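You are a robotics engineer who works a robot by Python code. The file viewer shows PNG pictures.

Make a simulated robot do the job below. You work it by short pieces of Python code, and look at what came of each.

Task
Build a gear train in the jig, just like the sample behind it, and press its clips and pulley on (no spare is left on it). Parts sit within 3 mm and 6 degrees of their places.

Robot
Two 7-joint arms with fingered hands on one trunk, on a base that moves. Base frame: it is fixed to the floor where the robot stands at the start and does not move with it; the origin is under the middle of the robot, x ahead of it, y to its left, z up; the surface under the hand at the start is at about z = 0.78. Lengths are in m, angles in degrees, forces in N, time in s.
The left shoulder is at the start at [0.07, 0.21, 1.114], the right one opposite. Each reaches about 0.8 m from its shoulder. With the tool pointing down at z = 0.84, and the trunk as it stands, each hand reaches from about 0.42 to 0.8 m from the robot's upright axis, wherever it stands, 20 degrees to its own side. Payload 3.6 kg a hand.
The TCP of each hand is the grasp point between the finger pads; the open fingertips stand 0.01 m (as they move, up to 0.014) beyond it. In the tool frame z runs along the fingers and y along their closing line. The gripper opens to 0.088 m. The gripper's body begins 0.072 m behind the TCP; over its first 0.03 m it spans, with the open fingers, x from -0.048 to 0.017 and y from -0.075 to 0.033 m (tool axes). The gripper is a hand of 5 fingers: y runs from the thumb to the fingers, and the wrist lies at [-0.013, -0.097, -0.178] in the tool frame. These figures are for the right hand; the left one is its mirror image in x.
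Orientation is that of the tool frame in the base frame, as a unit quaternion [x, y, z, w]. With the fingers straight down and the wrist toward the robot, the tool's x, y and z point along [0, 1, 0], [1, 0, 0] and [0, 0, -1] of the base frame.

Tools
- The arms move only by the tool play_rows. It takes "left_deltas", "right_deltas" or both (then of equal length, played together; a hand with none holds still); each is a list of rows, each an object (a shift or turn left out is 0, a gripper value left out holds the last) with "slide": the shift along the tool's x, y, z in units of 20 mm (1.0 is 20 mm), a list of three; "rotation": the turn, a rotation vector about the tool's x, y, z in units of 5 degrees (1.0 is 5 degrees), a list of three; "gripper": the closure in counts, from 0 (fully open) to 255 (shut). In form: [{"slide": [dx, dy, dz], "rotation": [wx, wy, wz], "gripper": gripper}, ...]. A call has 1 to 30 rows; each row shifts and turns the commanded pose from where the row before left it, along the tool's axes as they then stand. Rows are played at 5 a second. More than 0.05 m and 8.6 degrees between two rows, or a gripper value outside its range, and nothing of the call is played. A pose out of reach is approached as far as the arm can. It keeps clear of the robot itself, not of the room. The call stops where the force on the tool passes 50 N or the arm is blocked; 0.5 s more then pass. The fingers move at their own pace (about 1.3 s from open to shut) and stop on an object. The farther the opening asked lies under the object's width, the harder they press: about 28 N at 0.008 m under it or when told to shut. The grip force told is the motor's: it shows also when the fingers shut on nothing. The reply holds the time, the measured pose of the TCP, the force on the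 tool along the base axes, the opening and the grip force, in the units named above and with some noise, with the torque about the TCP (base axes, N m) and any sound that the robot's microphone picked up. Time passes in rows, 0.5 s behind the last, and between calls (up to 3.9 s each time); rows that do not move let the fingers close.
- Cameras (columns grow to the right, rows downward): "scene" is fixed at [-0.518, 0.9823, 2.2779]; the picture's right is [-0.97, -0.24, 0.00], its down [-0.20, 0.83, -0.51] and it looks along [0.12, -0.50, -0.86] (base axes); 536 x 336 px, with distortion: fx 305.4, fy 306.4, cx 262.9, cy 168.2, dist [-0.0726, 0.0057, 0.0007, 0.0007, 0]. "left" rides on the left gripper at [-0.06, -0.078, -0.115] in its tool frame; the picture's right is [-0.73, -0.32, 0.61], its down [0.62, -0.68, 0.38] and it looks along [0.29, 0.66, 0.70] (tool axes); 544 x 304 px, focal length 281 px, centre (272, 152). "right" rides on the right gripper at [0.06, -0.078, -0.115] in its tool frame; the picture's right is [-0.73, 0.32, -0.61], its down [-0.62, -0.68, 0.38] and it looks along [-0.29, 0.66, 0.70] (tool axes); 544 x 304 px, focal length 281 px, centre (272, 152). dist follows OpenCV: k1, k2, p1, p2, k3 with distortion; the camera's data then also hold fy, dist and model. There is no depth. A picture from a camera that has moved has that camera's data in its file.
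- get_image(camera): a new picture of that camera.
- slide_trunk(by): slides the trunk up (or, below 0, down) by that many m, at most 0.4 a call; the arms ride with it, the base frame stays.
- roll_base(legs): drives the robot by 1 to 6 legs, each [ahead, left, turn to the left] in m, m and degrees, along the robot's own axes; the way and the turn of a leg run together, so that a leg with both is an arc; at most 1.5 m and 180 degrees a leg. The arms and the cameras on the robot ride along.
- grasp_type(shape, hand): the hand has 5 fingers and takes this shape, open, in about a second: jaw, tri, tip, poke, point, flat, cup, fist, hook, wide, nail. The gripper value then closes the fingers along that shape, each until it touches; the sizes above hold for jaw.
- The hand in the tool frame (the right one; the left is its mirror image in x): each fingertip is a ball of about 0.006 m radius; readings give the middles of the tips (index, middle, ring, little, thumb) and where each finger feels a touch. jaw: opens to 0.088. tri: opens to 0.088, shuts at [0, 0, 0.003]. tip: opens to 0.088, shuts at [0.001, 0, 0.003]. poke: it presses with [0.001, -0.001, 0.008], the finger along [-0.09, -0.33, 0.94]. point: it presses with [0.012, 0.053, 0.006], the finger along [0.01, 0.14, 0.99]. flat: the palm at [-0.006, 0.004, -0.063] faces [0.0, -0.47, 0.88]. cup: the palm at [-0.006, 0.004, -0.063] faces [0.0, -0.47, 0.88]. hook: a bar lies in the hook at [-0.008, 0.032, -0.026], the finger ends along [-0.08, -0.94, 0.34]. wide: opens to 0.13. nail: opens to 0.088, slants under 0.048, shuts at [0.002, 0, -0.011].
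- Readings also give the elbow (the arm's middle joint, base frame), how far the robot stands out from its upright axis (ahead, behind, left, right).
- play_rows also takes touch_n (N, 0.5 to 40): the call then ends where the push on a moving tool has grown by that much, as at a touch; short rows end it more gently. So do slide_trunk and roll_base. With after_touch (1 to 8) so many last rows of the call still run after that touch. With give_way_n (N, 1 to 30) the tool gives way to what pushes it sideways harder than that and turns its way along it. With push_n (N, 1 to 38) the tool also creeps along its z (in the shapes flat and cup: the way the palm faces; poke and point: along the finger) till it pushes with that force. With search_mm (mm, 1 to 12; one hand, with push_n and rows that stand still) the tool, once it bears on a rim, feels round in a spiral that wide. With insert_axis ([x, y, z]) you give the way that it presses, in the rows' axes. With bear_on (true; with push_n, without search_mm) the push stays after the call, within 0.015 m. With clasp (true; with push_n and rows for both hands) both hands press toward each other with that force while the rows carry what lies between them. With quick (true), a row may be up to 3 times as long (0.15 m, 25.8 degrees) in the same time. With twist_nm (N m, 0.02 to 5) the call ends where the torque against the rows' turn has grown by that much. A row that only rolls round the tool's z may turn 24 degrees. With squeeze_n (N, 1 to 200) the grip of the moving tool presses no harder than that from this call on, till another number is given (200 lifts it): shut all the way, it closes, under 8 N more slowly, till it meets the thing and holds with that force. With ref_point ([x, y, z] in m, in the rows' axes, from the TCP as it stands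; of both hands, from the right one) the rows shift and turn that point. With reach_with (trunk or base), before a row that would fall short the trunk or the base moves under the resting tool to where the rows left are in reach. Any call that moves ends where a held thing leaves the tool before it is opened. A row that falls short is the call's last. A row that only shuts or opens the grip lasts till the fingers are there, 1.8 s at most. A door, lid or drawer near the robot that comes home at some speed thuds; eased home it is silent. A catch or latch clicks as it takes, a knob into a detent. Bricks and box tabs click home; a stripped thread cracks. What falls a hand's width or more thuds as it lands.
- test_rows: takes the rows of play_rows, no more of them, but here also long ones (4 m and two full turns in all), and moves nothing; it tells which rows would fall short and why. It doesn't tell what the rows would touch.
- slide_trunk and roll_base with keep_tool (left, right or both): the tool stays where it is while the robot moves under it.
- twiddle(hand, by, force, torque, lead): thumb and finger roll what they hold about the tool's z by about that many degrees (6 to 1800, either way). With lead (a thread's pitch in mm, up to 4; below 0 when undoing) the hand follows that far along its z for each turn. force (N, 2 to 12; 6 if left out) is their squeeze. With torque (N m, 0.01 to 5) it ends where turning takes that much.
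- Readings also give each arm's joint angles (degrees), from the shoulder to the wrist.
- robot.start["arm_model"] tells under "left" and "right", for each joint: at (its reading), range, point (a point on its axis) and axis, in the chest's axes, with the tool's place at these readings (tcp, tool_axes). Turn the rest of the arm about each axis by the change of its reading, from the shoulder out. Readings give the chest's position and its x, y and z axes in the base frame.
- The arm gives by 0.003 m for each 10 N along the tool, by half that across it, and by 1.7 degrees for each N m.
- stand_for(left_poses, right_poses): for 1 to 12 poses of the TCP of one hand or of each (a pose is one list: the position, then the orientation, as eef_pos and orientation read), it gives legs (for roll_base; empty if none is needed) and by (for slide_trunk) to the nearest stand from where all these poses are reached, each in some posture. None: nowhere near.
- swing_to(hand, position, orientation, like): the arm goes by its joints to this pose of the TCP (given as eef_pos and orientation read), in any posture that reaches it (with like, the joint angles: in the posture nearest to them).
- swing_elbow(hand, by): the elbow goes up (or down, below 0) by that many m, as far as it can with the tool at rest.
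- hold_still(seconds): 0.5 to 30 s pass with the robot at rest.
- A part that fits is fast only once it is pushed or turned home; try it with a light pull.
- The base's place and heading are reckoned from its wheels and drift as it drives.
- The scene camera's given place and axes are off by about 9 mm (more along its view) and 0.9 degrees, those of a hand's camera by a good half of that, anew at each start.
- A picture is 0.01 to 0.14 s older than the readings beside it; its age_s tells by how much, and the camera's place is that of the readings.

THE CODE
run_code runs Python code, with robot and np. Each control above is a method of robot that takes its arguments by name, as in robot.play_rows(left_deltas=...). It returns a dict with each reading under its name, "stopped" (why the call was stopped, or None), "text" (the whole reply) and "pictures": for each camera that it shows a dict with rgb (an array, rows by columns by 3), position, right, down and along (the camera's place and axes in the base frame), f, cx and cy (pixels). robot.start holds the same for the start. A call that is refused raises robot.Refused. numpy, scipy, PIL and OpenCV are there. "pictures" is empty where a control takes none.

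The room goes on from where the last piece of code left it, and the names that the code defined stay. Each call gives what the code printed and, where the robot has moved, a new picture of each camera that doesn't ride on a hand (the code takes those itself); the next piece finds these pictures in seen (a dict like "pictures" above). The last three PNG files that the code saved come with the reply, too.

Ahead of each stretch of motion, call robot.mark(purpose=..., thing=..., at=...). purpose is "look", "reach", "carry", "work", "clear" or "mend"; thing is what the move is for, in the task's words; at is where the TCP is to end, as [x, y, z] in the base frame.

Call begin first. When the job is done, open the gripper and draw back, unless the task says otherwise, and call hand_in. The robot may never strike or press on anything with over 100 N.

Request:
begin()

```text
The code runs in /workdir/runs/start0.
t: 0.0
left_eef_pos: [0.3496, 0.4484, 1.0324]
left_orientation: [0.708, 0.706, -0.001, 0.0]
left_contact_force: [0.3, 0.1, -0.2]
left_wrist_torque: [-0.02, -0.04, -0.03]
left_width: 0.0878
left_grasp_force: 0.0
left_shape: jaw
left_fingertips: [[-0.0051, 0.0493, 0.0022], [0.0091, 0.0505, 0.0029], [0.0233, 0.0498, 0.0], [0.0365, 0.0476, -0.0162], [-0.0001, -0.0504, 0.0014]]
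left_joint angles: [-63.4, 69.0, 91.3, 126.2, 88.0, -81.0, 15.4]
left_elbow: [-0.0064, 0.5065, 1.0781]
right_eef_pos: [0.5612, 0.106, 1.0951]
right_orientation: [0.707, 0.707, -0.001, -0.001]
right_contact_force: [-1.3, 0.3, 0.2]
right_wrist_torque: [-0.05, 0.01, 0.0]
right_width: 0.0873
right_grasp_force: 0.0
right_shape: jaw
right_fingertips: [[0.0048, 0.0488, 0.0011], [-0.009, 0.0501, 0.003], [-0.0227, 0.0495, -0.0001], [-0.036, 0.0481, -0.0159], [0.0011, -0.0497, 0.0008]]
right_joint angles: [116.6, -1.1, -96.4, 71.2, -98.0, 80.8, -106.4]
right_elbow: [0.3458, -0.1772, 1.2486]
trunk travel left (down, up): [-0.65, 0.29]
robot x, y, heading: [0.0026, -0.0013, 0.1]
stands out: [0.625, 0.267, 0.567, 0.267]
chest position: [0.0022, 0.0016, 1.114]
chest axes: [[1.0, 0.0, -0.002], [0.0, 1.0, -0.002], [0.002, 0.002, 1.0]]
at 0 s; pictures: scene
```

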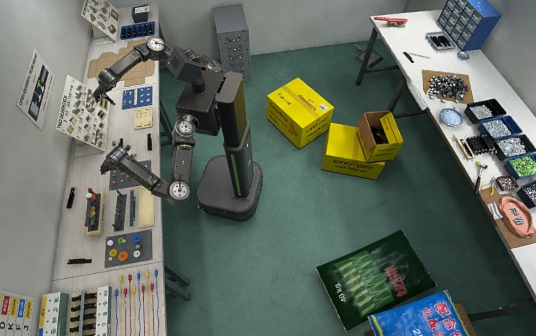

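```python
from PIL import Image
import cv2
print(robot.start.keys())
print(robot.start['arm_model'])
def save(p,name,s=1,crop=None):
    im=Image.fromarray(np.asarray(p['rgb']).astype(np.uint8))
    if crop: im=im.crop(crop)
    im=im.resize((int(im.width*s),int(im.height*s)),Image.LANCZOS)
    im.save(name)
sc=robot.get_image(camera='scene')
print(sc.keys())
print({k:v for k,v in sc.items() if k!='pictures'})
print({k:v for k,v in sc['pictures']['scene'].items() if k!='rgb'})
save(sc['pictures']['scene'],'scene.png',6,(50,130,200,300))
L=robot.get_image(camera='left')['pictures']['left']
R=robot.get_image(camera='right')['pictures']['right']
save(L,'L.png',2.5);save(R,'R.png',2.5)
print({k:v for k,v in L.items() if k!='rgb'})
print({k:v for k,v in R.items() if k!='rgb'})
```

```text
dict_keys(['stopped', 'text', 't', 'left_eef_pos', 'left_orientation', 'left_contact_force', 'left_wrist_torque', 'left_width', 'left_grasp_force', 'left_shape', 'left_fingertips', 'left_joint angles', 'left_elbow', 'right_eef_pos', 'right_orientation', 'right_contact_force', 'right_wrist_torque', 'right_width', 'right_grasp_force', 'right_shape', 'right_fingertips', 'right_joint angles', 'right_elbow', 'trunk travel left (down, up)', 'robot x, y, heading', 'stands out', 'chest position', 'chest axes', 'pictures', 'arm_model'])
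{'left': {'at': [-63.42, 69.02, 91.34, 126.23, 88.02, -80.97, 15.39], 'range': [[-66.0, 170.0], [-23.0, 147.0], [-147.0, 147.0], [2.0, 144.0], [-164.0, 164.0], [-81.0, 81.0], [-172.0, 172.0]], 'point': [[0.0678, 0.1401, 0.0006], [0.0678, 0.2081, 0.0007], [0.0383, 0.294, -0.0139], [-0.0064, 0.505, -0.0352], [0.0798, 0.5084, 0.0105], [0.2487, 0.4562, 0.0996], [0.282, 0.4562, 0.0557]], 'axis': [[0.0, -1.0, -0.002], [0.4492, 0.0018, -0.8934], [0.3199, -0.934, 0.159], [0.4686, 0.0101, -0.8834], [-0.8533, 0.264, -0.4496], [-0.2123, -0.9635, -0.1628], [-0.6042, -0.0015, 0.7968]], 'slides': [False, False, False, False, False, False, False], 'tcp': [0.3461, 0.4439, -0.078], 'tool_axes': [[0.0009, 1.0, 0.0026], [1.0, -0.0009, 0.003], [0.003, 0.0026, -1.0]]}, 'right': {'at': [116.65, -1.15, -96.39, 71.16, -97.95, 80.83, -106.44], 'range': [[-66.0, 170.0], [-23.0, 147.0], [-147.0, 147.0], [2.0, 144.0], [-164.0, 164.0], [-81.0, 81.0], [-172.0, 172.0]], 'point': [[0.0678, -0.1446, 0.0], [0.0678, -0.2125, -0.0001], [0.1499, -0.2108, 0.0413], [0.3426, -0.1777, 0.1349], [0.3966, -0.0983, 0.1525], [0.4597, 0.0892, 0.1613], [0.4929, 0.0893, 0.1175]], 'axis': [[0.0, -1.0, -0.002], [0.4503, 0.0018, -0.8929], [0.8927, 0.0191, 0.4502], [-0.4495, 0.1094, 0.8866], [0.3188, 0.9467, 0.0448], [-0.7643, 0.2848, -0.5786], [0.6042, 0.0026, -0.7968]], 'slides': [False, False, False, False, False, False, False], 'tcp': [0.5571, 0.1023, -0.0162], 'tool_axes': [[-0.0001, 1.0, 0.0031], [1.0, 0.0001, 0.003], [0.003, 0.0031, -1.0]]}}
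dict_keys(['stopped', 'text', 'taken', 'pictures'])
{'stopped': None, 'text': 'taken', 'taken': ''}
{'position': array([-0.518 ,  0.9823,  2.2779]), 'right': array([-0.9718, -0.2359,  0.    ]), 'down': array([-0.2026,  0.8348, -0.5118]), 'along': array([ 0.1207, -0.4974, -0.8591]), 'f': 305.4, 'cx': 262.9, 'cy': 168.2, 'fy': 306.4, 'dist': array([-0.0726,  0.0057,  0.0007,  0.0007,  0.    ]), 'model': 'radial', 'age_s': 0.109}
{'position': array([0.272 , 0.3876, 1.1484]), 'right': array([-0.3246, -0.727 , -0.6051]), 'down': array([-0.6811,  0.6236, -0.3838]), 'along': array([ 0.6563,  0.2876, -0.6975]), 'f': 280.9, 'cx': 272.0, 'cy': 152.0, 'age_s': 0.034}
{'position': array([0.4848, 0.166 , 1.2118]), 'right': array([ 0.3239, -0.7252,  0.6076]), 'down': array([-0.6809, -0.6246, -0.3824]), 'along': array([ 0.6568, -0.2898, -0.6961]), 'f': 280.9, 'cx': 272.0, 'cy': 152.0, 'age_s': 0.053}
at 0 s; pictures: scene.png, L.png, R.png
```

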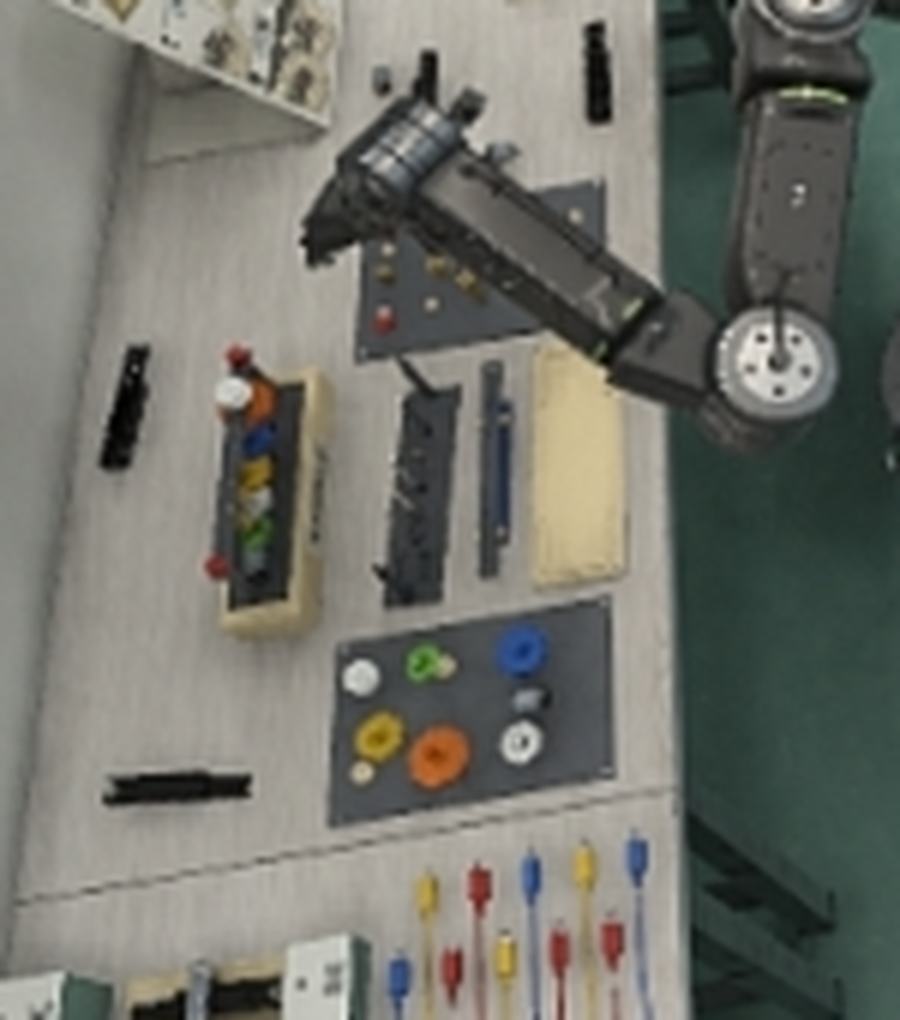

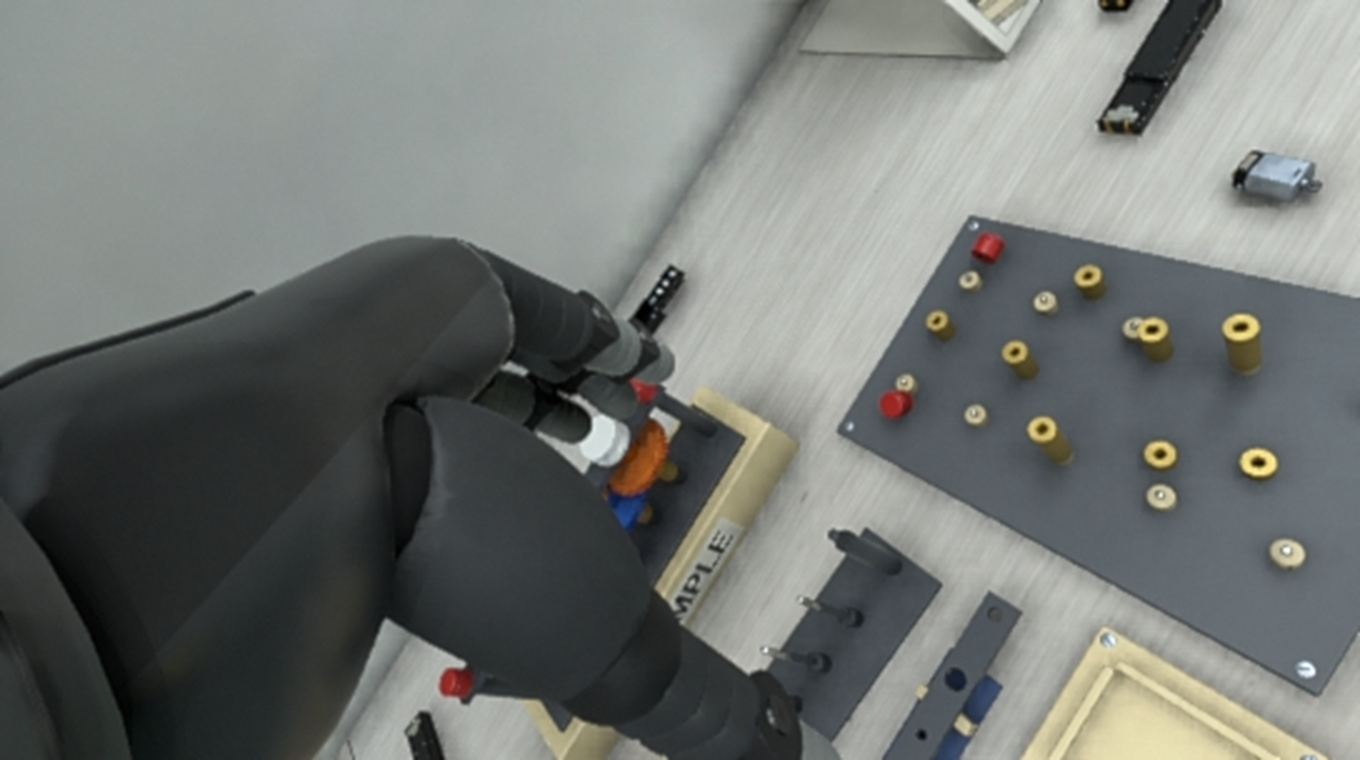

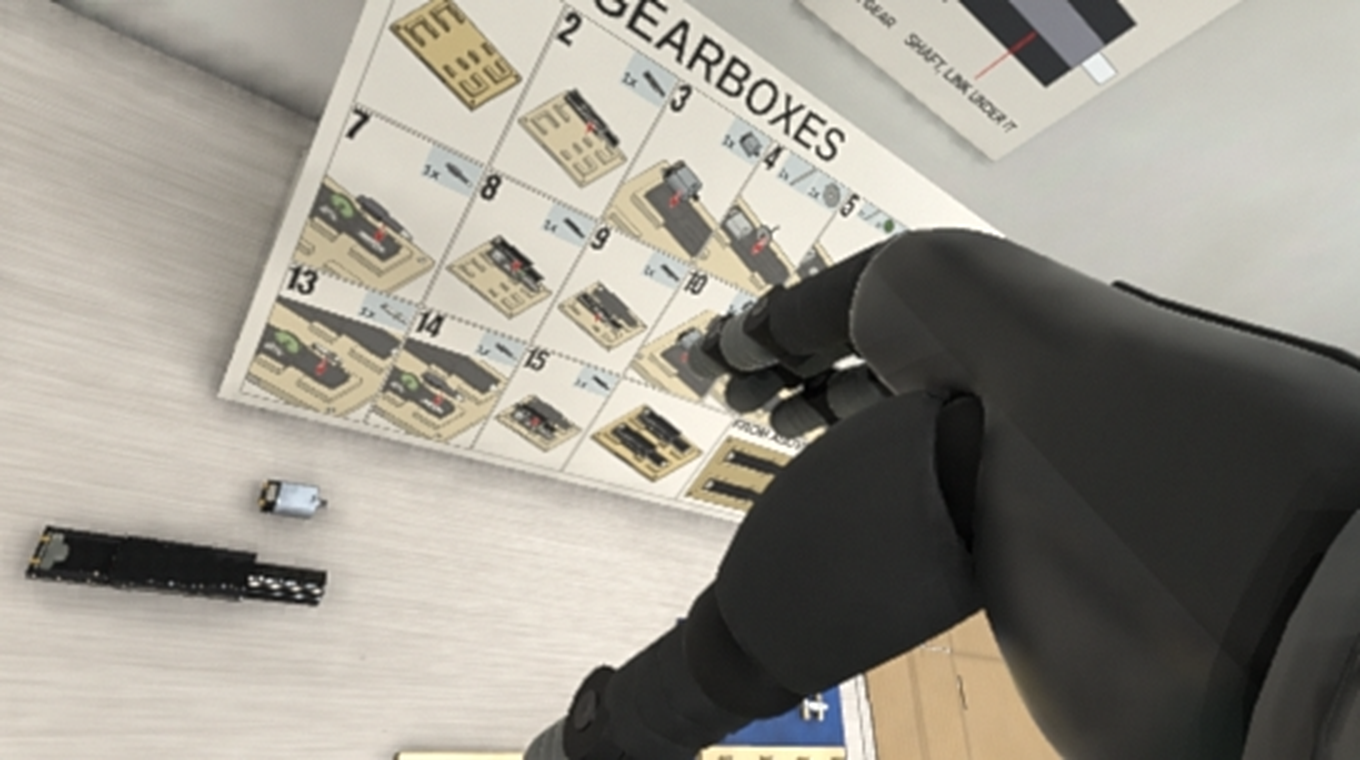

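```python
from scipy.spatial.transform import Rotation as Rot
def grab(cam,n=8):
    ps=[robot.get_image(camera=cam)['pictures'][cam] for i in range(n)]
    p=dict(ps[-1]); p['rgb']=np.mean([np.asarray(q['rgb'],float) for q in ps],0)
    for k in ['position','right','down','along']:
        p[k]=np.mean([q[k] for q in ps],0)
    return p
def ray(p,u,v):
    fy=p.get('fy',p['f'])
    if 'dist' in p:
        K=np.array([[p['f'],0,p['cx']],[0,fy,p['cy']],[0,0,1]])
        x,y=cv2.undistortPoints(np.array([[[u,v]]],float),K,np.array(p['dist'],float))[0,0]
    else:
        x,y=(u-p['cx'])/p['f'],(v-p['cy'])/fy
    d=x*np.array(p['right'])+y*np.array(p['down'])+np.array(p['along'])
    return d/np.linalg.norm(d)
def onz(p,u,v,z):
    d=ray(p,u,v);o=np.array(p['position']);return o+d*(z-o[2])/d[2]
def proj(p,X):
    X=np.asarray(X,float);d=X-p['position']
    x=d@p['right']/(d@p['along']);y=d@p['down']/(d@p['along'])
    if 'dist' in p:
        k1,k2,p1,p2,k3=p['dist'];r2=x*x+y*y;s=1+k1*r2+k2*r2*r2
        x,y=x*s+2*p1*x*y+p2*(r2+2*x*x),y*s+p1*(r2+2*y*y)+2*p2*x*y
    return np.stack([p['cx']+p['f']*x,p['cy']+p.get('fy',p['f'])*y],-1)
def ortho(p,x0,x1,y0,y1,z,res=0.0005):
    # top view: up = +x, right = -y
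    xs=np.arange(x1,x0,-res);ys=np.arange(y1,y0,-res)
    X,Y=np.meshgrid(xs,ys,indexing='ij')
    uv=proj(p,np.stack([X,Y,np.full_like(X,z)],-1)).astype(np.float32)
    return cv2.remap(np.asarray(p['rgb'],np.float32),uv[...,0],uv[...,1],cv2.INTER_CUBIC).clip(0,255).astype(np.uint8)
S0=grab('scene',16);L0=grab('left',16);R0=grab('right',8)
def grid(im,x0,x1,y0,y1,res,step=0.05):
    im=im.copy()
    for x in np.arange(np.ceil(x0/step)*step,x1,step):
        r=int(round((x1-x)/res));cv2.line(im,(0,r),(12,r),(255,0,0),1);cv2.putText(im,'%.2f'%x,(14,r+4),0,0.4,(255,0,0),1)
    for y in np.arange(np.ceil(y0/step)*step,y1,step):
        c=int(round((y1-y)/res));cv2.line(im,(c,0),(c,12),(255,0,0),1);cv2.putText(im,'%.2f'%y,(c-14,24),0,0.4,(255,0,0),1)
    return im
a=(0.2,0.85,-0.1,0.95)
Image.fromarray(grid(ortho(S0,*a,0.78,0.0007),*a,0.0007)).save('o1.png')
Image.fromarray(grid(ortho(L0,*a,0.78,0.0007),*a,0.0007)).save('o2.png')
save(S0,'scene.png',10,(75,175,165,275))
```

```text
at 0 s; pictures: o1.png, o2.png, scene.png
```

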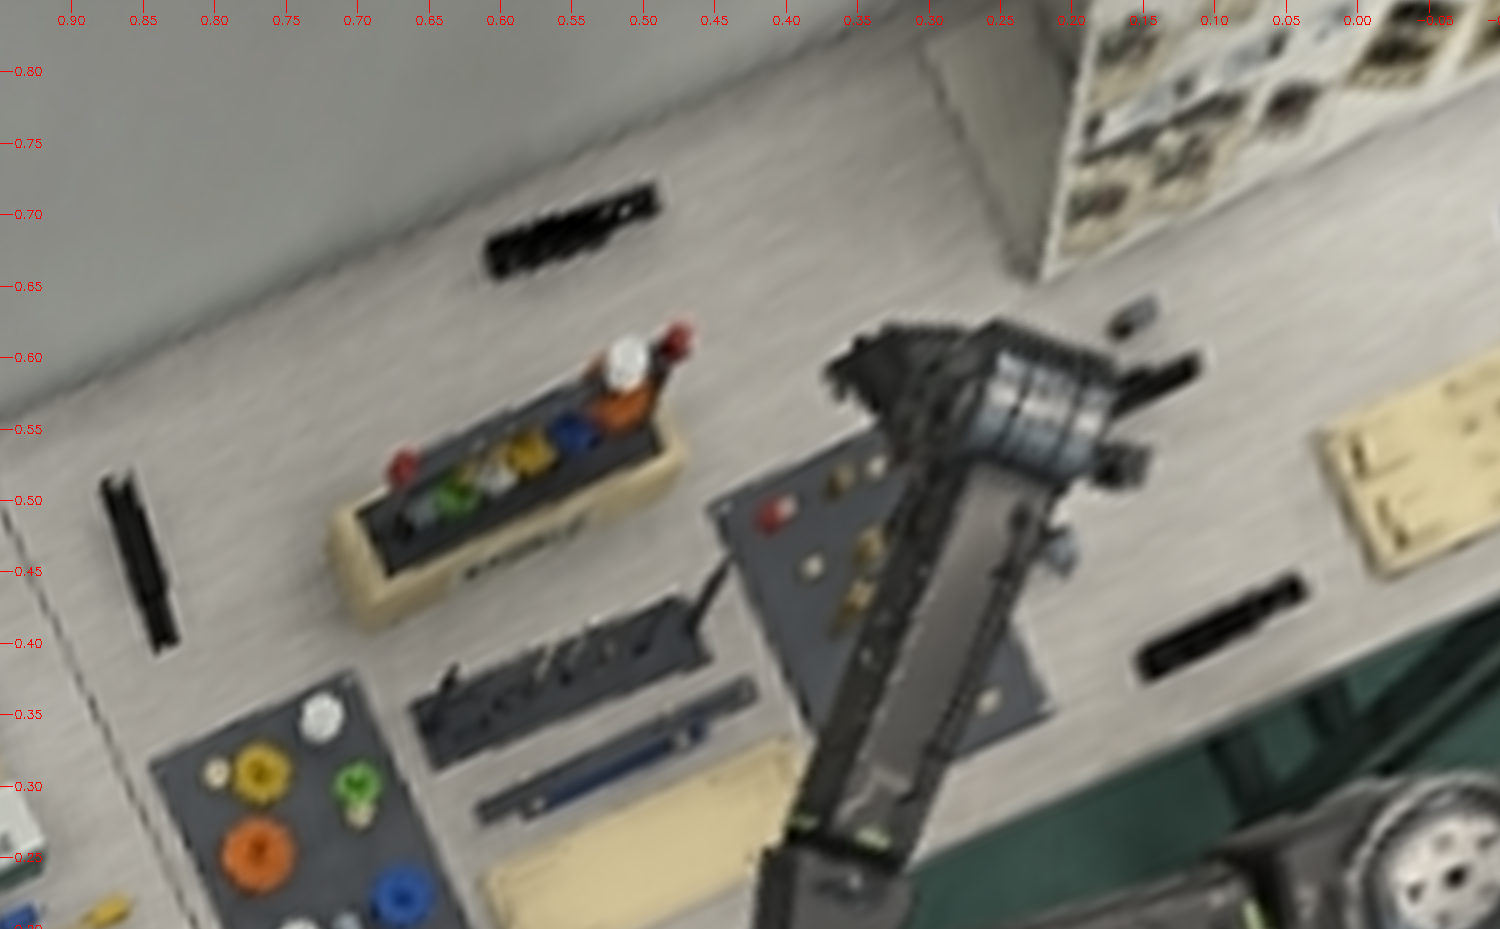

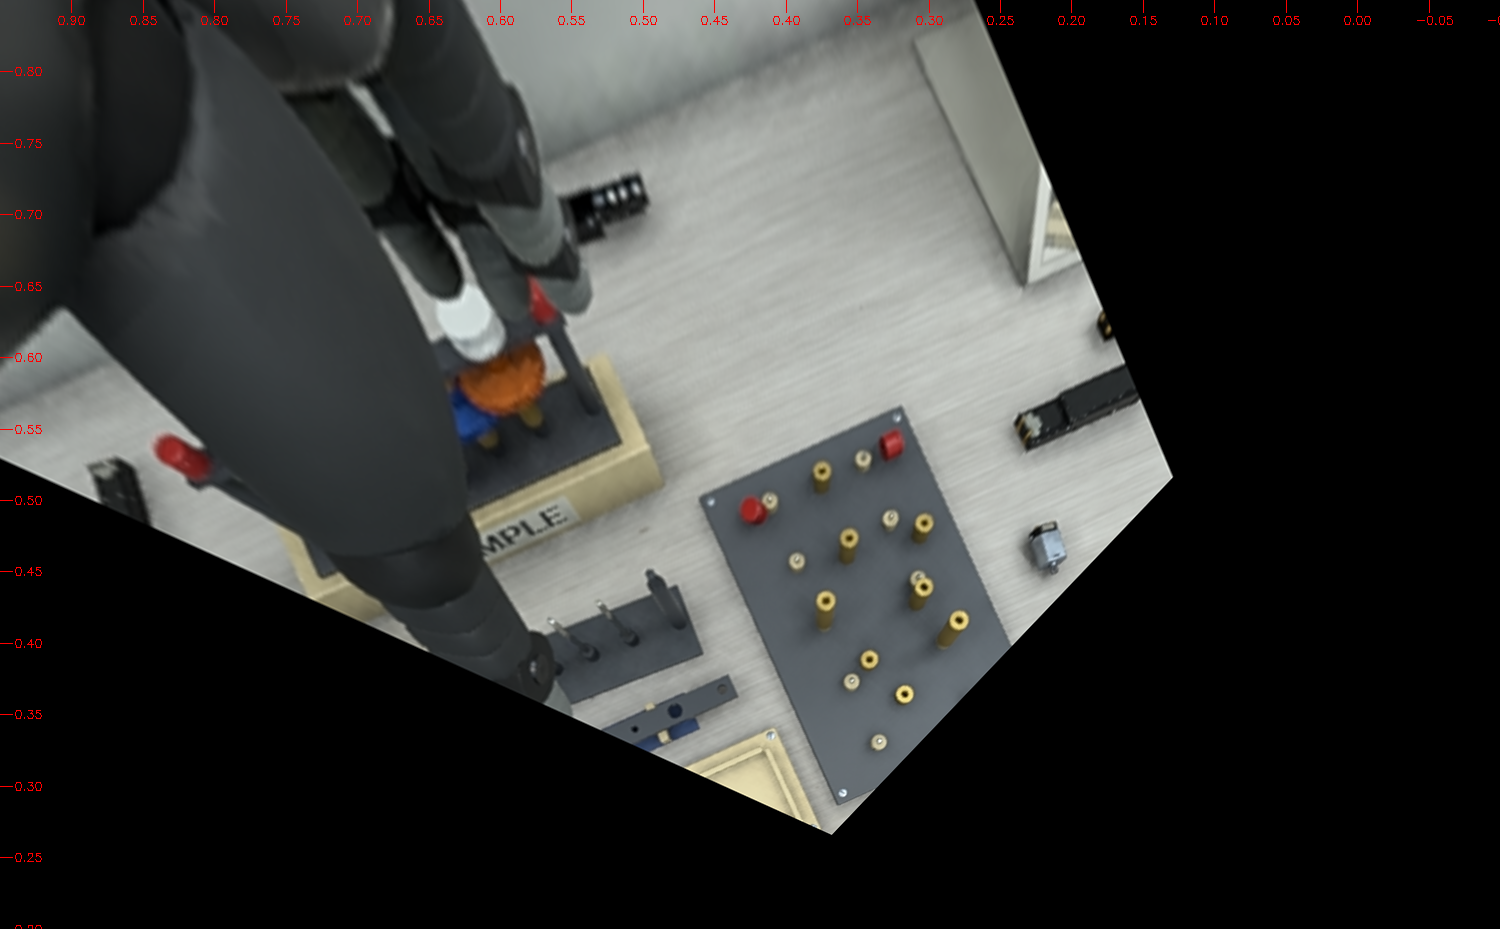

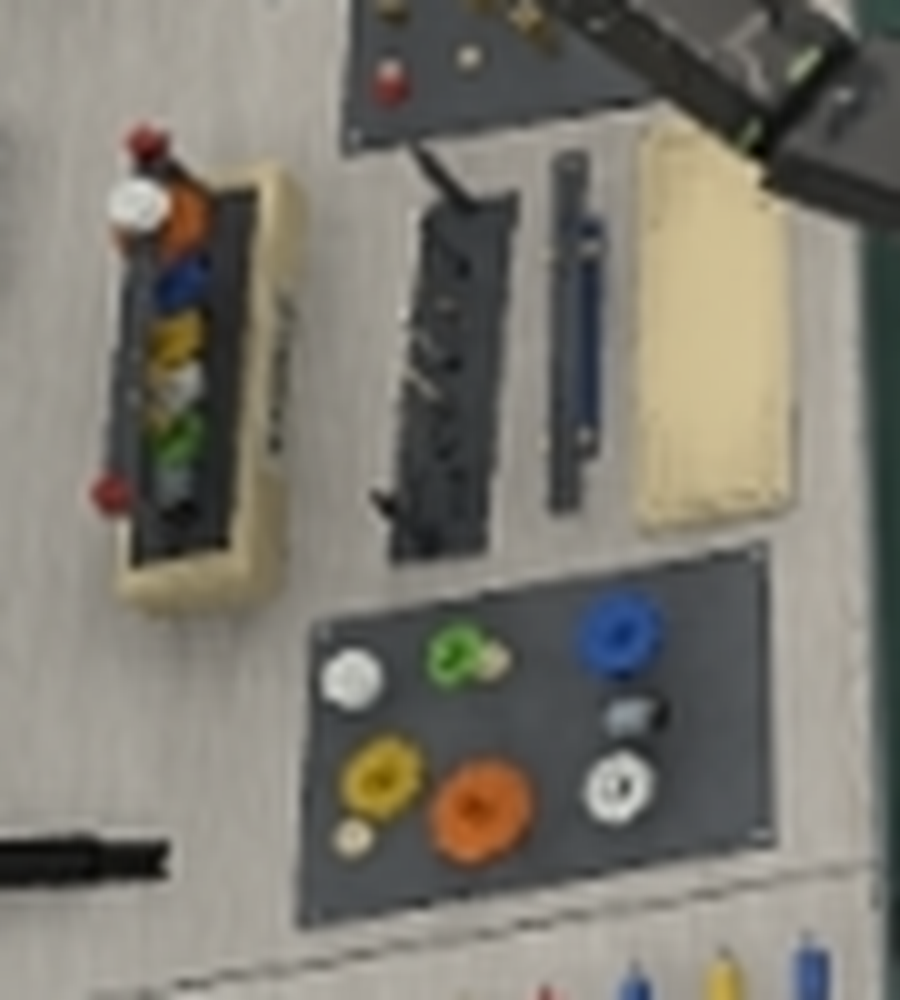

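```python
from scipy.optimize import least_squares
AM=robot.start['arm_model']
def fk(h,q):
    m=AM[h];R=np.eye(3);t=np.zeros(3);pts=[]
    for i in range(7):
        a=np.array(m['axis'][i]);a/=np.linalg.norm(a);p=np.array(m['point'][i])
        Ri=Rot.from_rotvec(a*np.radians(q[i]-m['at'][i])).as_matrix()
        pts.append(R@p+t)
        t=R@(p-Ri@p)+t;R=R@Ri
    return R@np.array(m['tcp'])+t,R@np.array(m['tool_axes']).T,pts
RD=np.array([[0,1,0],[1,0,0],[0,0,-1.]]).T
def Rz(d): return Rot.from_euler('z',d,degrees=True).as_matrix()
def ik(h,P,Rm,q0,w=0.002):
    rg=np.array(AM[h]['range']);mid=rg.mean(1);half=(rg[:,1]-rg[:,0])/2
    def f(q):
        p,R,_=fk(h,q)
        return np.r_[(p-P)*10,Rot.from_matrix(R@Rm.T).as_rotvec(),w*((q-mid)/half)**3*5]
    s=least_squares(f,np.clip(q0,rg[:,0]+.1,rg[:,1]-.1),bounds=(rg[:,0],rg[:,1]))
    return s.x,np.linalg.norm(s.fun[:3])/10,np.degrees(np.linalg.norm(s.fun[3:6])),np.min(np.minimum(s.x-rg[:,0],rg[:,1]-s.x))
np.set_printoptions(precision=4,suppress=True,linewidth=170)
# bench heading from mat edges
a=onz(L0,838/2.5,432/2.5,0.783);b=onz(L0,1318/2.5,693/2.5,0.783);c=onz(L0,971/2.5,215/2.5,0.783)
print(a,b,c,np.degrees(np.arctan2(*(a-b)[[1,0]])),np.degrees(np.arctan2(*(a-c)[[1,0]])))
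for cz in [1.114,1.2,1.3]:
  print('chest',cz)
  for P in [(0.46,0.17,0.8),(0.6,0.27,0.8),(0.57,0.1,0.82),(0.57,-0.08,0.82),(0.57,-0.08,0.92),(0.5,0,0.8),(0.5,0,0.98)]:
    for yaw in [0,-25]:
      q,e,er,mg=ik('left',np.array(P)-[0,0,cz],Rz(yaw)@RD,np.array([0,50,90,90,90,-50,15.]))
      print(P,yaw,np.round(q),round(e,4),round(er,1),round(mg), np.round(fk('left',q)[2][3]+[0,0,cz],2))
```

```text
[0.4979 0.4597 0.783 ] [0.2869 0.3631 0.783 ] [0.5623 0.3194 0.783 ] 24.605208746671764 114.68009909994356
chest 1.114
(0.46, 0.17, 0.8) 0 [  79.   55. -106.  125.   31.  -68.   88.] 0.0 0.0 13 [0.26 0.44 1.07]
(0.46, 0.17, 0.8) -25 [ 61.  61. -84. 122.  41. -53.  48.] 0.0 0.0 22 [0.22 0.46 1.03]
(0.6, 0.27, 0.8) 0 [ 68.  53. -84.  91.  49. -52.  51.] 0.0 0.0 29 [0.26 0.44 1.04]
(0.6, 0.27, 0.8) -25 [ 63.  54. -74.  84.  71. -45.   6.] 0.0 0.0 36 [0.25 0.44 1.03]
(0.57, 0.1, 0.82) 0 [  87.   34. -107.   99.   45.  -62.   83.] 0.0 0.0 19 [0.34 0.35 1.09]
(0.57, 0.1, 0.82) -25 [ 75.  40. -91.  97.  52. -52.  44.] 0.0 0.0 29 [0.31 0.38 1.05]
(0.57, -0.08, 0.82) 0 [  89.    1. -112.   77.   54.  -64.   92.] 0.0 0.0 17 [0.38 0.19 1.1 ]
(0.57, -0.08, 0.82) -25 [ 81.  10. -99.  80.  51. -55.  60.] 0.0 0.0 26 [0.37 0.23 1.06]
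(0.57, -0.08, 0.92) 0 [ 106.    1. -115.   82.   71.  -64.   89.] 0.0 0.0 17 [0.37 0.19 1.19]
(0.57, -0.08, 0.92) -25 [  98.   11. -103.   85.   67.  -56.   60.] 0.0 0.0 25 [0.37 0.24 1.15]
(0.5, 0, 0.8) 0 [  9. -23. -19. 106. -29. -81.  10.] 0.0017 3.6 0 [0.14 0.08 0.84]
(0.5, 0, 0.8) -25 [  80.   28. -103.  106.   40.  -58.   71.] 0.0 0.0 23 [0.35 0.32 1.06]
(0.5, 0, 0.98) 0 [ 124.   16. -119.  110.   76.  -63.   98.] 0.0 0.0 18 [0.32 0.27 1.27]
(0.5, 0, 0.98) -25 [ 113.   28. -108.  111.   72.  -58.   68.] 0.0 0.0 23 [0.33 0.33 1.22]
chest 1.2
(0.46, 0.17, 0.8) 0 [ 52.  51. -89. 115.  18. -65.  82.] 0.0 0.0 16 [0.24 0.43 1.07]
(0.46, 0.17, 0.8) -25 [ 41.  55. -74. 112.  30. -48.  44.] 0.0 0.0 32 [0.2  0.44 1.06]
(0.6, 0.27, 0.8) 0 [ 52.  47. -73.  80.  39. -46.  47.] 0.0 0.0 35 [0.26 0.41 1.07]
(0.6, 0.27, 0.8) -25 [ 49.  46. -65.  73.  67. -39.  -2.] 0.0 0.0 42 [0.25 0.41 1.06]
(0.57, 0.1, 0.82) 0 [ 68.  32. -97.  90.  32. -60.  79.] 0.0 0.0 21 [0.32 0.34 1.09]
(0.57, 0.1, 0.82) -25 [ 58.  36. -81.  88.  42. -48.  39.] 0.0 0.0 33 [0.3  0.36 1.06]
(0.57, -0.08, 0.82) 0 [  71.    0. -102.   67.   38.  -64.   86.] 0.0 0.0 17 [0.36 0.18 1.1 ]
(0.57, -0.08, 0.82) -25 [ 64.   7. -89.  70.  37. -53.  53.] 0.0 0.0 28 [0.34 0.22 1.07]
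(0.57, -0.08, 0.92) 0 [  92.    1. -112.   78.   57.  -64.   92.] 0.0 0.0 17 [0.38 0.19 1.2 ]
(0.57, -0.08, 0.92) -25 [  83.   10. -100.   81.   53.  -56.   60.] 0.0 0.0 25 [0.37 0.23 1.16]
(0.5, 0, 0.8) 0 [ 14.  -4. -33.  95. -16. -78.  33.] 0.0 0.0 3 [0.17 0.17 0.91]
(0.5, 0, 0.8) -25 [ 59.  26. -92.  96.  27. -57.  62.] 0.0 0.0 24 [0.31 0.32 1.05]
(0.5, 0, 0.98) 0 [ 111.   15. -121.  110.   61.  -64.  106.] 0.0 0.0 17 [0.35 0.26 1.3 ]
(0.5, 0, 0.98) -25 [  99.   28. -108.  111.   56.  -58.   73.] 0.0 0.0 23 [0.35 0.33 1.24]
chest 1.3
(0.46, 0.17, 0.8) 0 [ 20.  39. -59.  97.   5. -56.  64.] 0.0 0.0 25 [0.17 0.38 1.07]
(0.46, 0.17, 0.8) -25 [ 23.  44. -60.  95.  24. -39.  32.] 0.0 0.0 42 [0.17 0.4  1.09]
(0.6, 0.27, 0.8) 0 [ 38.  33. -57.  60.  32. -36.  35.] 0.0 0.0 45 [0.25 0.36 1.1 ]
(0.6, 0.27, 0.8) -25 [ 38.  31. -50.  51.  68. -34. -24.] 0.0 0.0 47 [0.25 0.35 1.1 ]
(0.57, 0.1, 0.82) 0 [ 45.  24. -75.  73.  17. -53.  66.] 0.0 0.0 28 [0.28 0.31 1.1 ]
(0.57, 0.1, 0.82) -25 [ 42.  26. -68.  71.  34. -40.  26.] 0.0 0.0 41 [0.27 0.32 1.09]
(0.57, -0.08, 0.82) 0 [ 50.  -7. -82.  44.  15. -54.  73.] 0.0 0.0 16 [0.3  0.14 1.11]
(0.57, -0.08, 0.82) -25 [ 49.  -1. -79.  49.  26. -41.  42.] 0.0 0.0 22 [0.3  0.17 1.11]
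(0.57, -0.08, 0.92) 0 [  71.    0. -102.   67.   38.  -64.   86.] 0.0 0.0 17 [0.36 0.18 1.2 ]
(0.57, -0.08, 0.92) -25 [ 64.   7. -89.  70.  37. -53.  53.] 0.0 0.0 28 [0.34 0.22 1.17]
(0.5, 0, 0.8) 0 [ 32.  12. -68.  77.  -0. -64.  69.] 0.0 0.0 17 [0.24 0.25 1.05]
(0.5, 0, 0.8) -25 [ 37.  18. -74.  78.  15. -48.  46.] 0.0 0.0 33 [0.25 0.28 1.07]
(0.5, 0, 0.98) 0 [  9. -23. -19. 105. -29. -81.  10.] 0.0013 2.7 0 [0.14 0.08 1.03]
(0.5, 0, 0.98) -25 [  78.   28. -103.  105.   39.  -58.   71.] 0.0 0.0 23 [0.35 0.32 1.24]
at 0 s; pictures: none, as the robot has not moved
```

```python
TH=24.6
n_=np.array([np.cos(np.radians(TH)),np.sin(np.radians(TH))]);t_=np.array([-n_[1],n_[0]])
goal=0.35*t_-0.06*n_
th=np.radians(TH)
leg=(Rz(-TH/2)[:2,:2]@goal)*(th/2)/np.sin(th/2)
print(goal,leg)
endR=np.r_[goal+Rz(TH)[:2,:2]@np.array([0.5612,0.106]),1.095]
robot.mark(purpose='reach',thing='jig and gear train parts',at=endR.tolist())
r=robot.roll_base(legs=[[float(leg[0]),float(leg[1]),TH]])
print(r['text'])
L1=grab('left');R1=grab('right');S1=grab('scene',16)
save(L1,'L.png',2.5);save(R1,'R.png',2.5);save(S1,'scene.png',6,(50,130,200,300))
```

```text
[-0.2003  0.2933] [-0.1342  0.3317]
t: 3.1
left_eef_pos: [-0.0548, 0.837, 1.0334]
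left_orientation: [0.543, 0.84, -0.002, 0.001]
left_contact_force: [-0.7, 0.0, 0.1]
left_wrist_torque: [0.01, 0.0, 0.08]
left_width: 0.0878
left_grasp_force: 0.0
left_shape: jaw
left_fingertips: [[-0.0051, 0.0493, 0.0022], [0.0091, 0.0505, 0.0029], [0.0233, 0.0498, 0.0], [0.0365, 0.0476, -0.0162], [-0.0001, -0.0504, 0.0014]]
left_joint angles: [-63.4, 69.1, 91.3, 126.2, 88.0, -81.0, 15.5]
left_elbow: [-0.403, 0.7442, 1.0782]
right_eef_pos: [0.2781, 0.6114, 1.0947]
right_orientation: [0.542, 0.84, -0.001, 0.0]
right_contact_force: [0.0, -0.2, -0.5]
right_wrist_torque: [0.0, -0.01, 0.03]
right_width: 0.0873
right_grasp_force: 0.1
right_shape: jaw
right_fingertips: [[0.0048, 0.0488, 0.0011], [-0.009, 0.0501, 0.003], [-0.0227, 0.0495, -0.0001], [-0.036, 0.0481, -0.0159], [0.0011, -0.0497, 0.0008]]
right_joint angles: [116.6, -1.1, -96.4, 71.2, -97.9, 80.9, -106.5]
right_elbow: [0.1981, 0.2687, 1.2499]
trunk travel left (down, up): [-0.65, 0.29]
robot x, y, heading: [-0.1854, 0.2831, 24.3]
stands out: [0.626, 0.267, 0.567, 0.267]
chest position: [-0.1881, 0.2852, 1.1143]
chest axes: [[0.9112, 0.4119, -0.0022], [-0.4119, 0.9112, -0.0017], [0.0013, 0.0025, 1.0]]
at 3 s; pictures: scene, L.png, R.png, scene.png
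```

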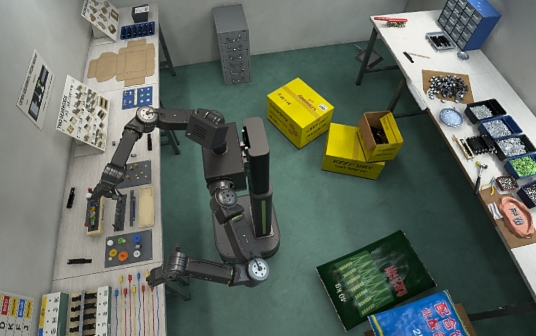

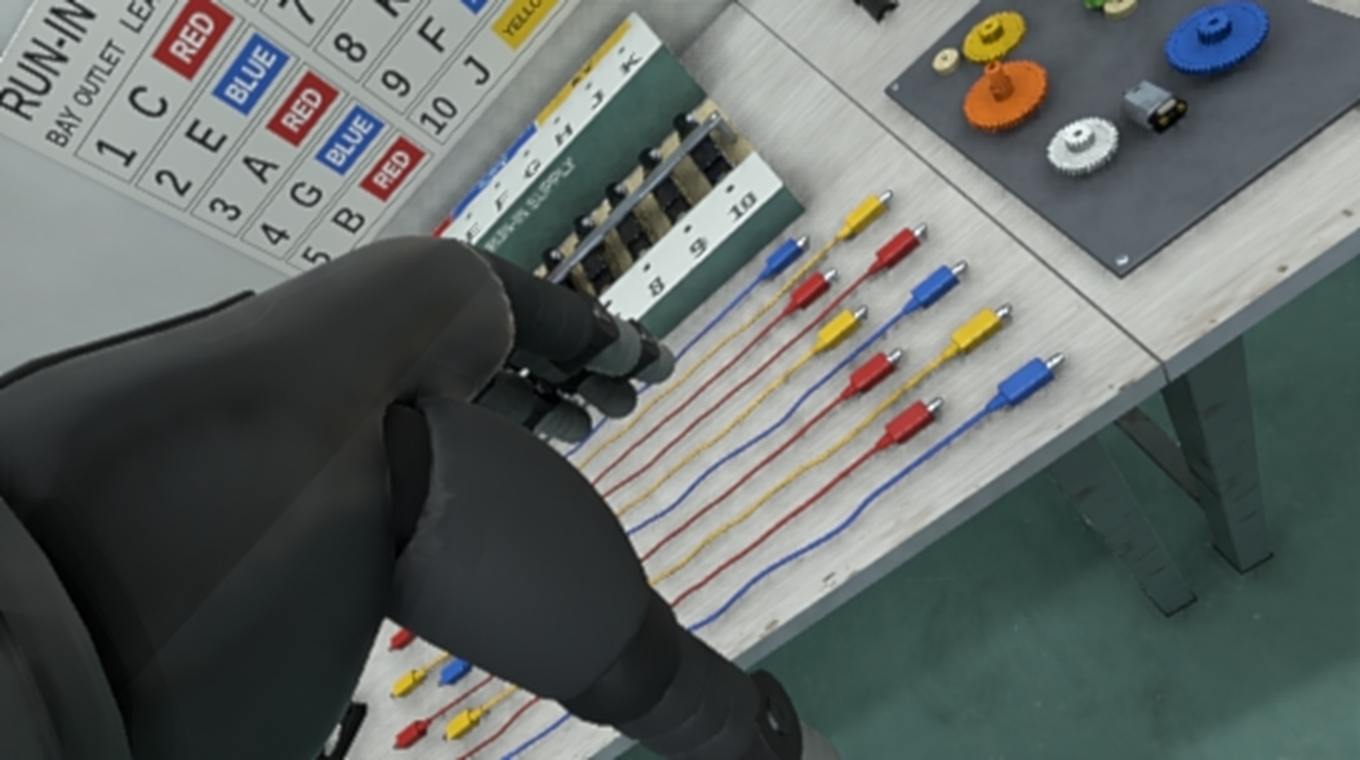

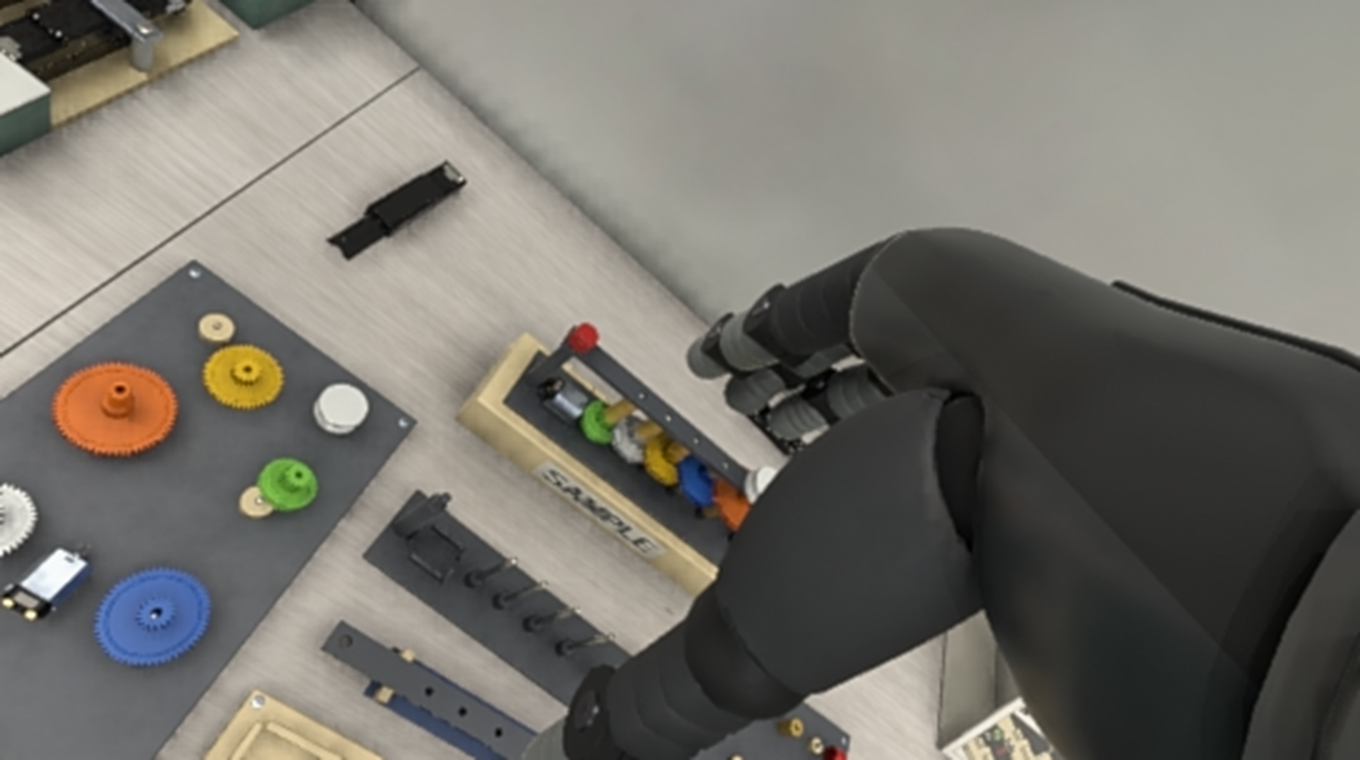

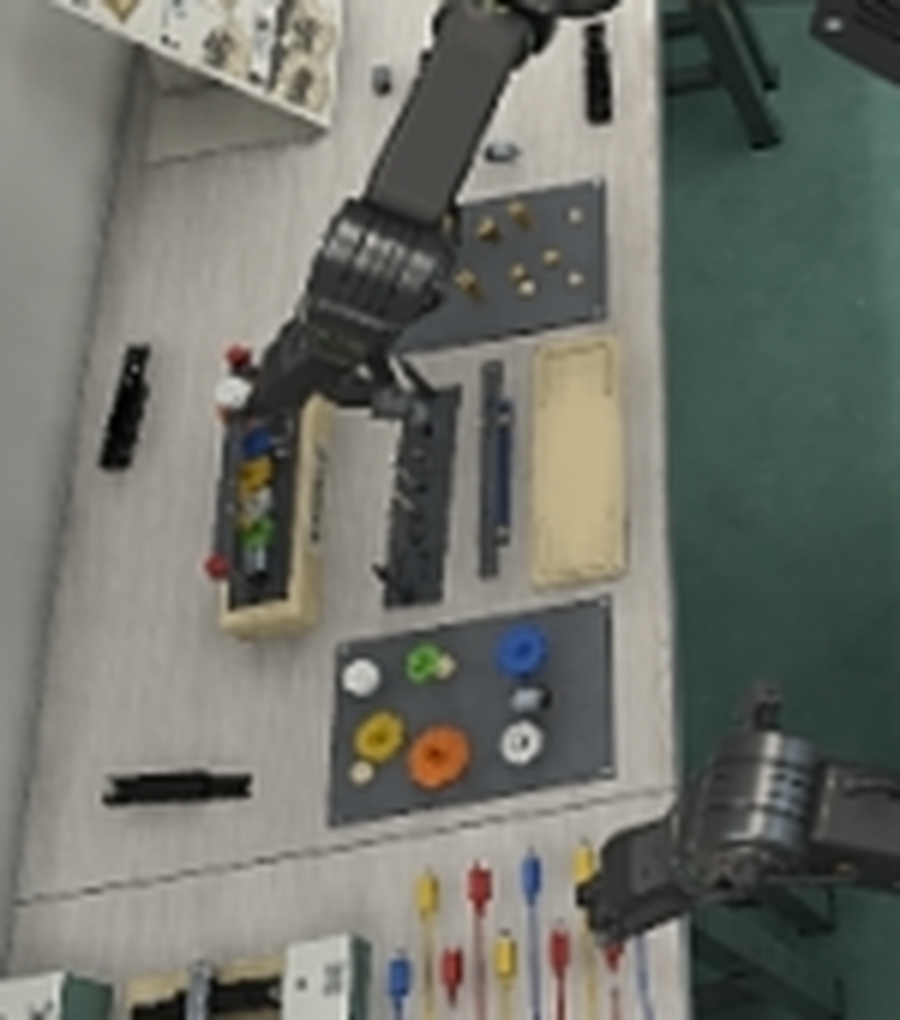

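```python
O=np.array([-0.1854,0.2831,0]);RW=Rz(24.5)
def toW(p): return RW.T@(np.asarray(p,float)-O)
def toB(p): return RW@np.asarray(p,float)+O
def camW(p):
    q=dict(p);q['position']=toW(p['position'])
    for k in['right','down','along']: q[k]=RW.T@np.asarray(p[k])
    return q
ST={'r':r}
def pose(h,r=None):
    r=r or ST['r']
    return toW(r[h+'_eef_pos']),RW.T@Rot.from_quat(r[h+'_orientation']).as_matrix()
V={}
V['L0']=camW(L0);V['L1']=camW(L1);V['R1']=camW(R1);V['S0']=camW(S0);V['S1']=camW(S1)
a=(0.42,0.85,-0.33,0.33)
Image.fromarray(grid(ortho(V['R1'],*a,0.783,0.00045),*a,0.00045)).save('o1.png')
Image.fromarray(grid(ortho(V['L0'],*a,0.783,0.00045),*a,0.00045)).save('o2.png')
save(R1,'R.png',9,(175,120,320,245))
print(pose('left'),pose('right'))
```

```text
(array([0.3485, 0.4499, 1.0334]), array([[ 0.0045,  1.    , -0.0023],
       [ 1.    , -0.0045, -0.0038],
       [-0.0039, -0.0023, -1.    ]])) (array([0.5579, 0.1065, 1.0947]), array([[ 0.0028,  1.    , -0.0017],
       [ 1.    , -0.0029, -0.0011],
       [-0.0011, -0.0017, -1.    ]]))
at 3 s; pictures: o1.png, o2.png, R.png
```

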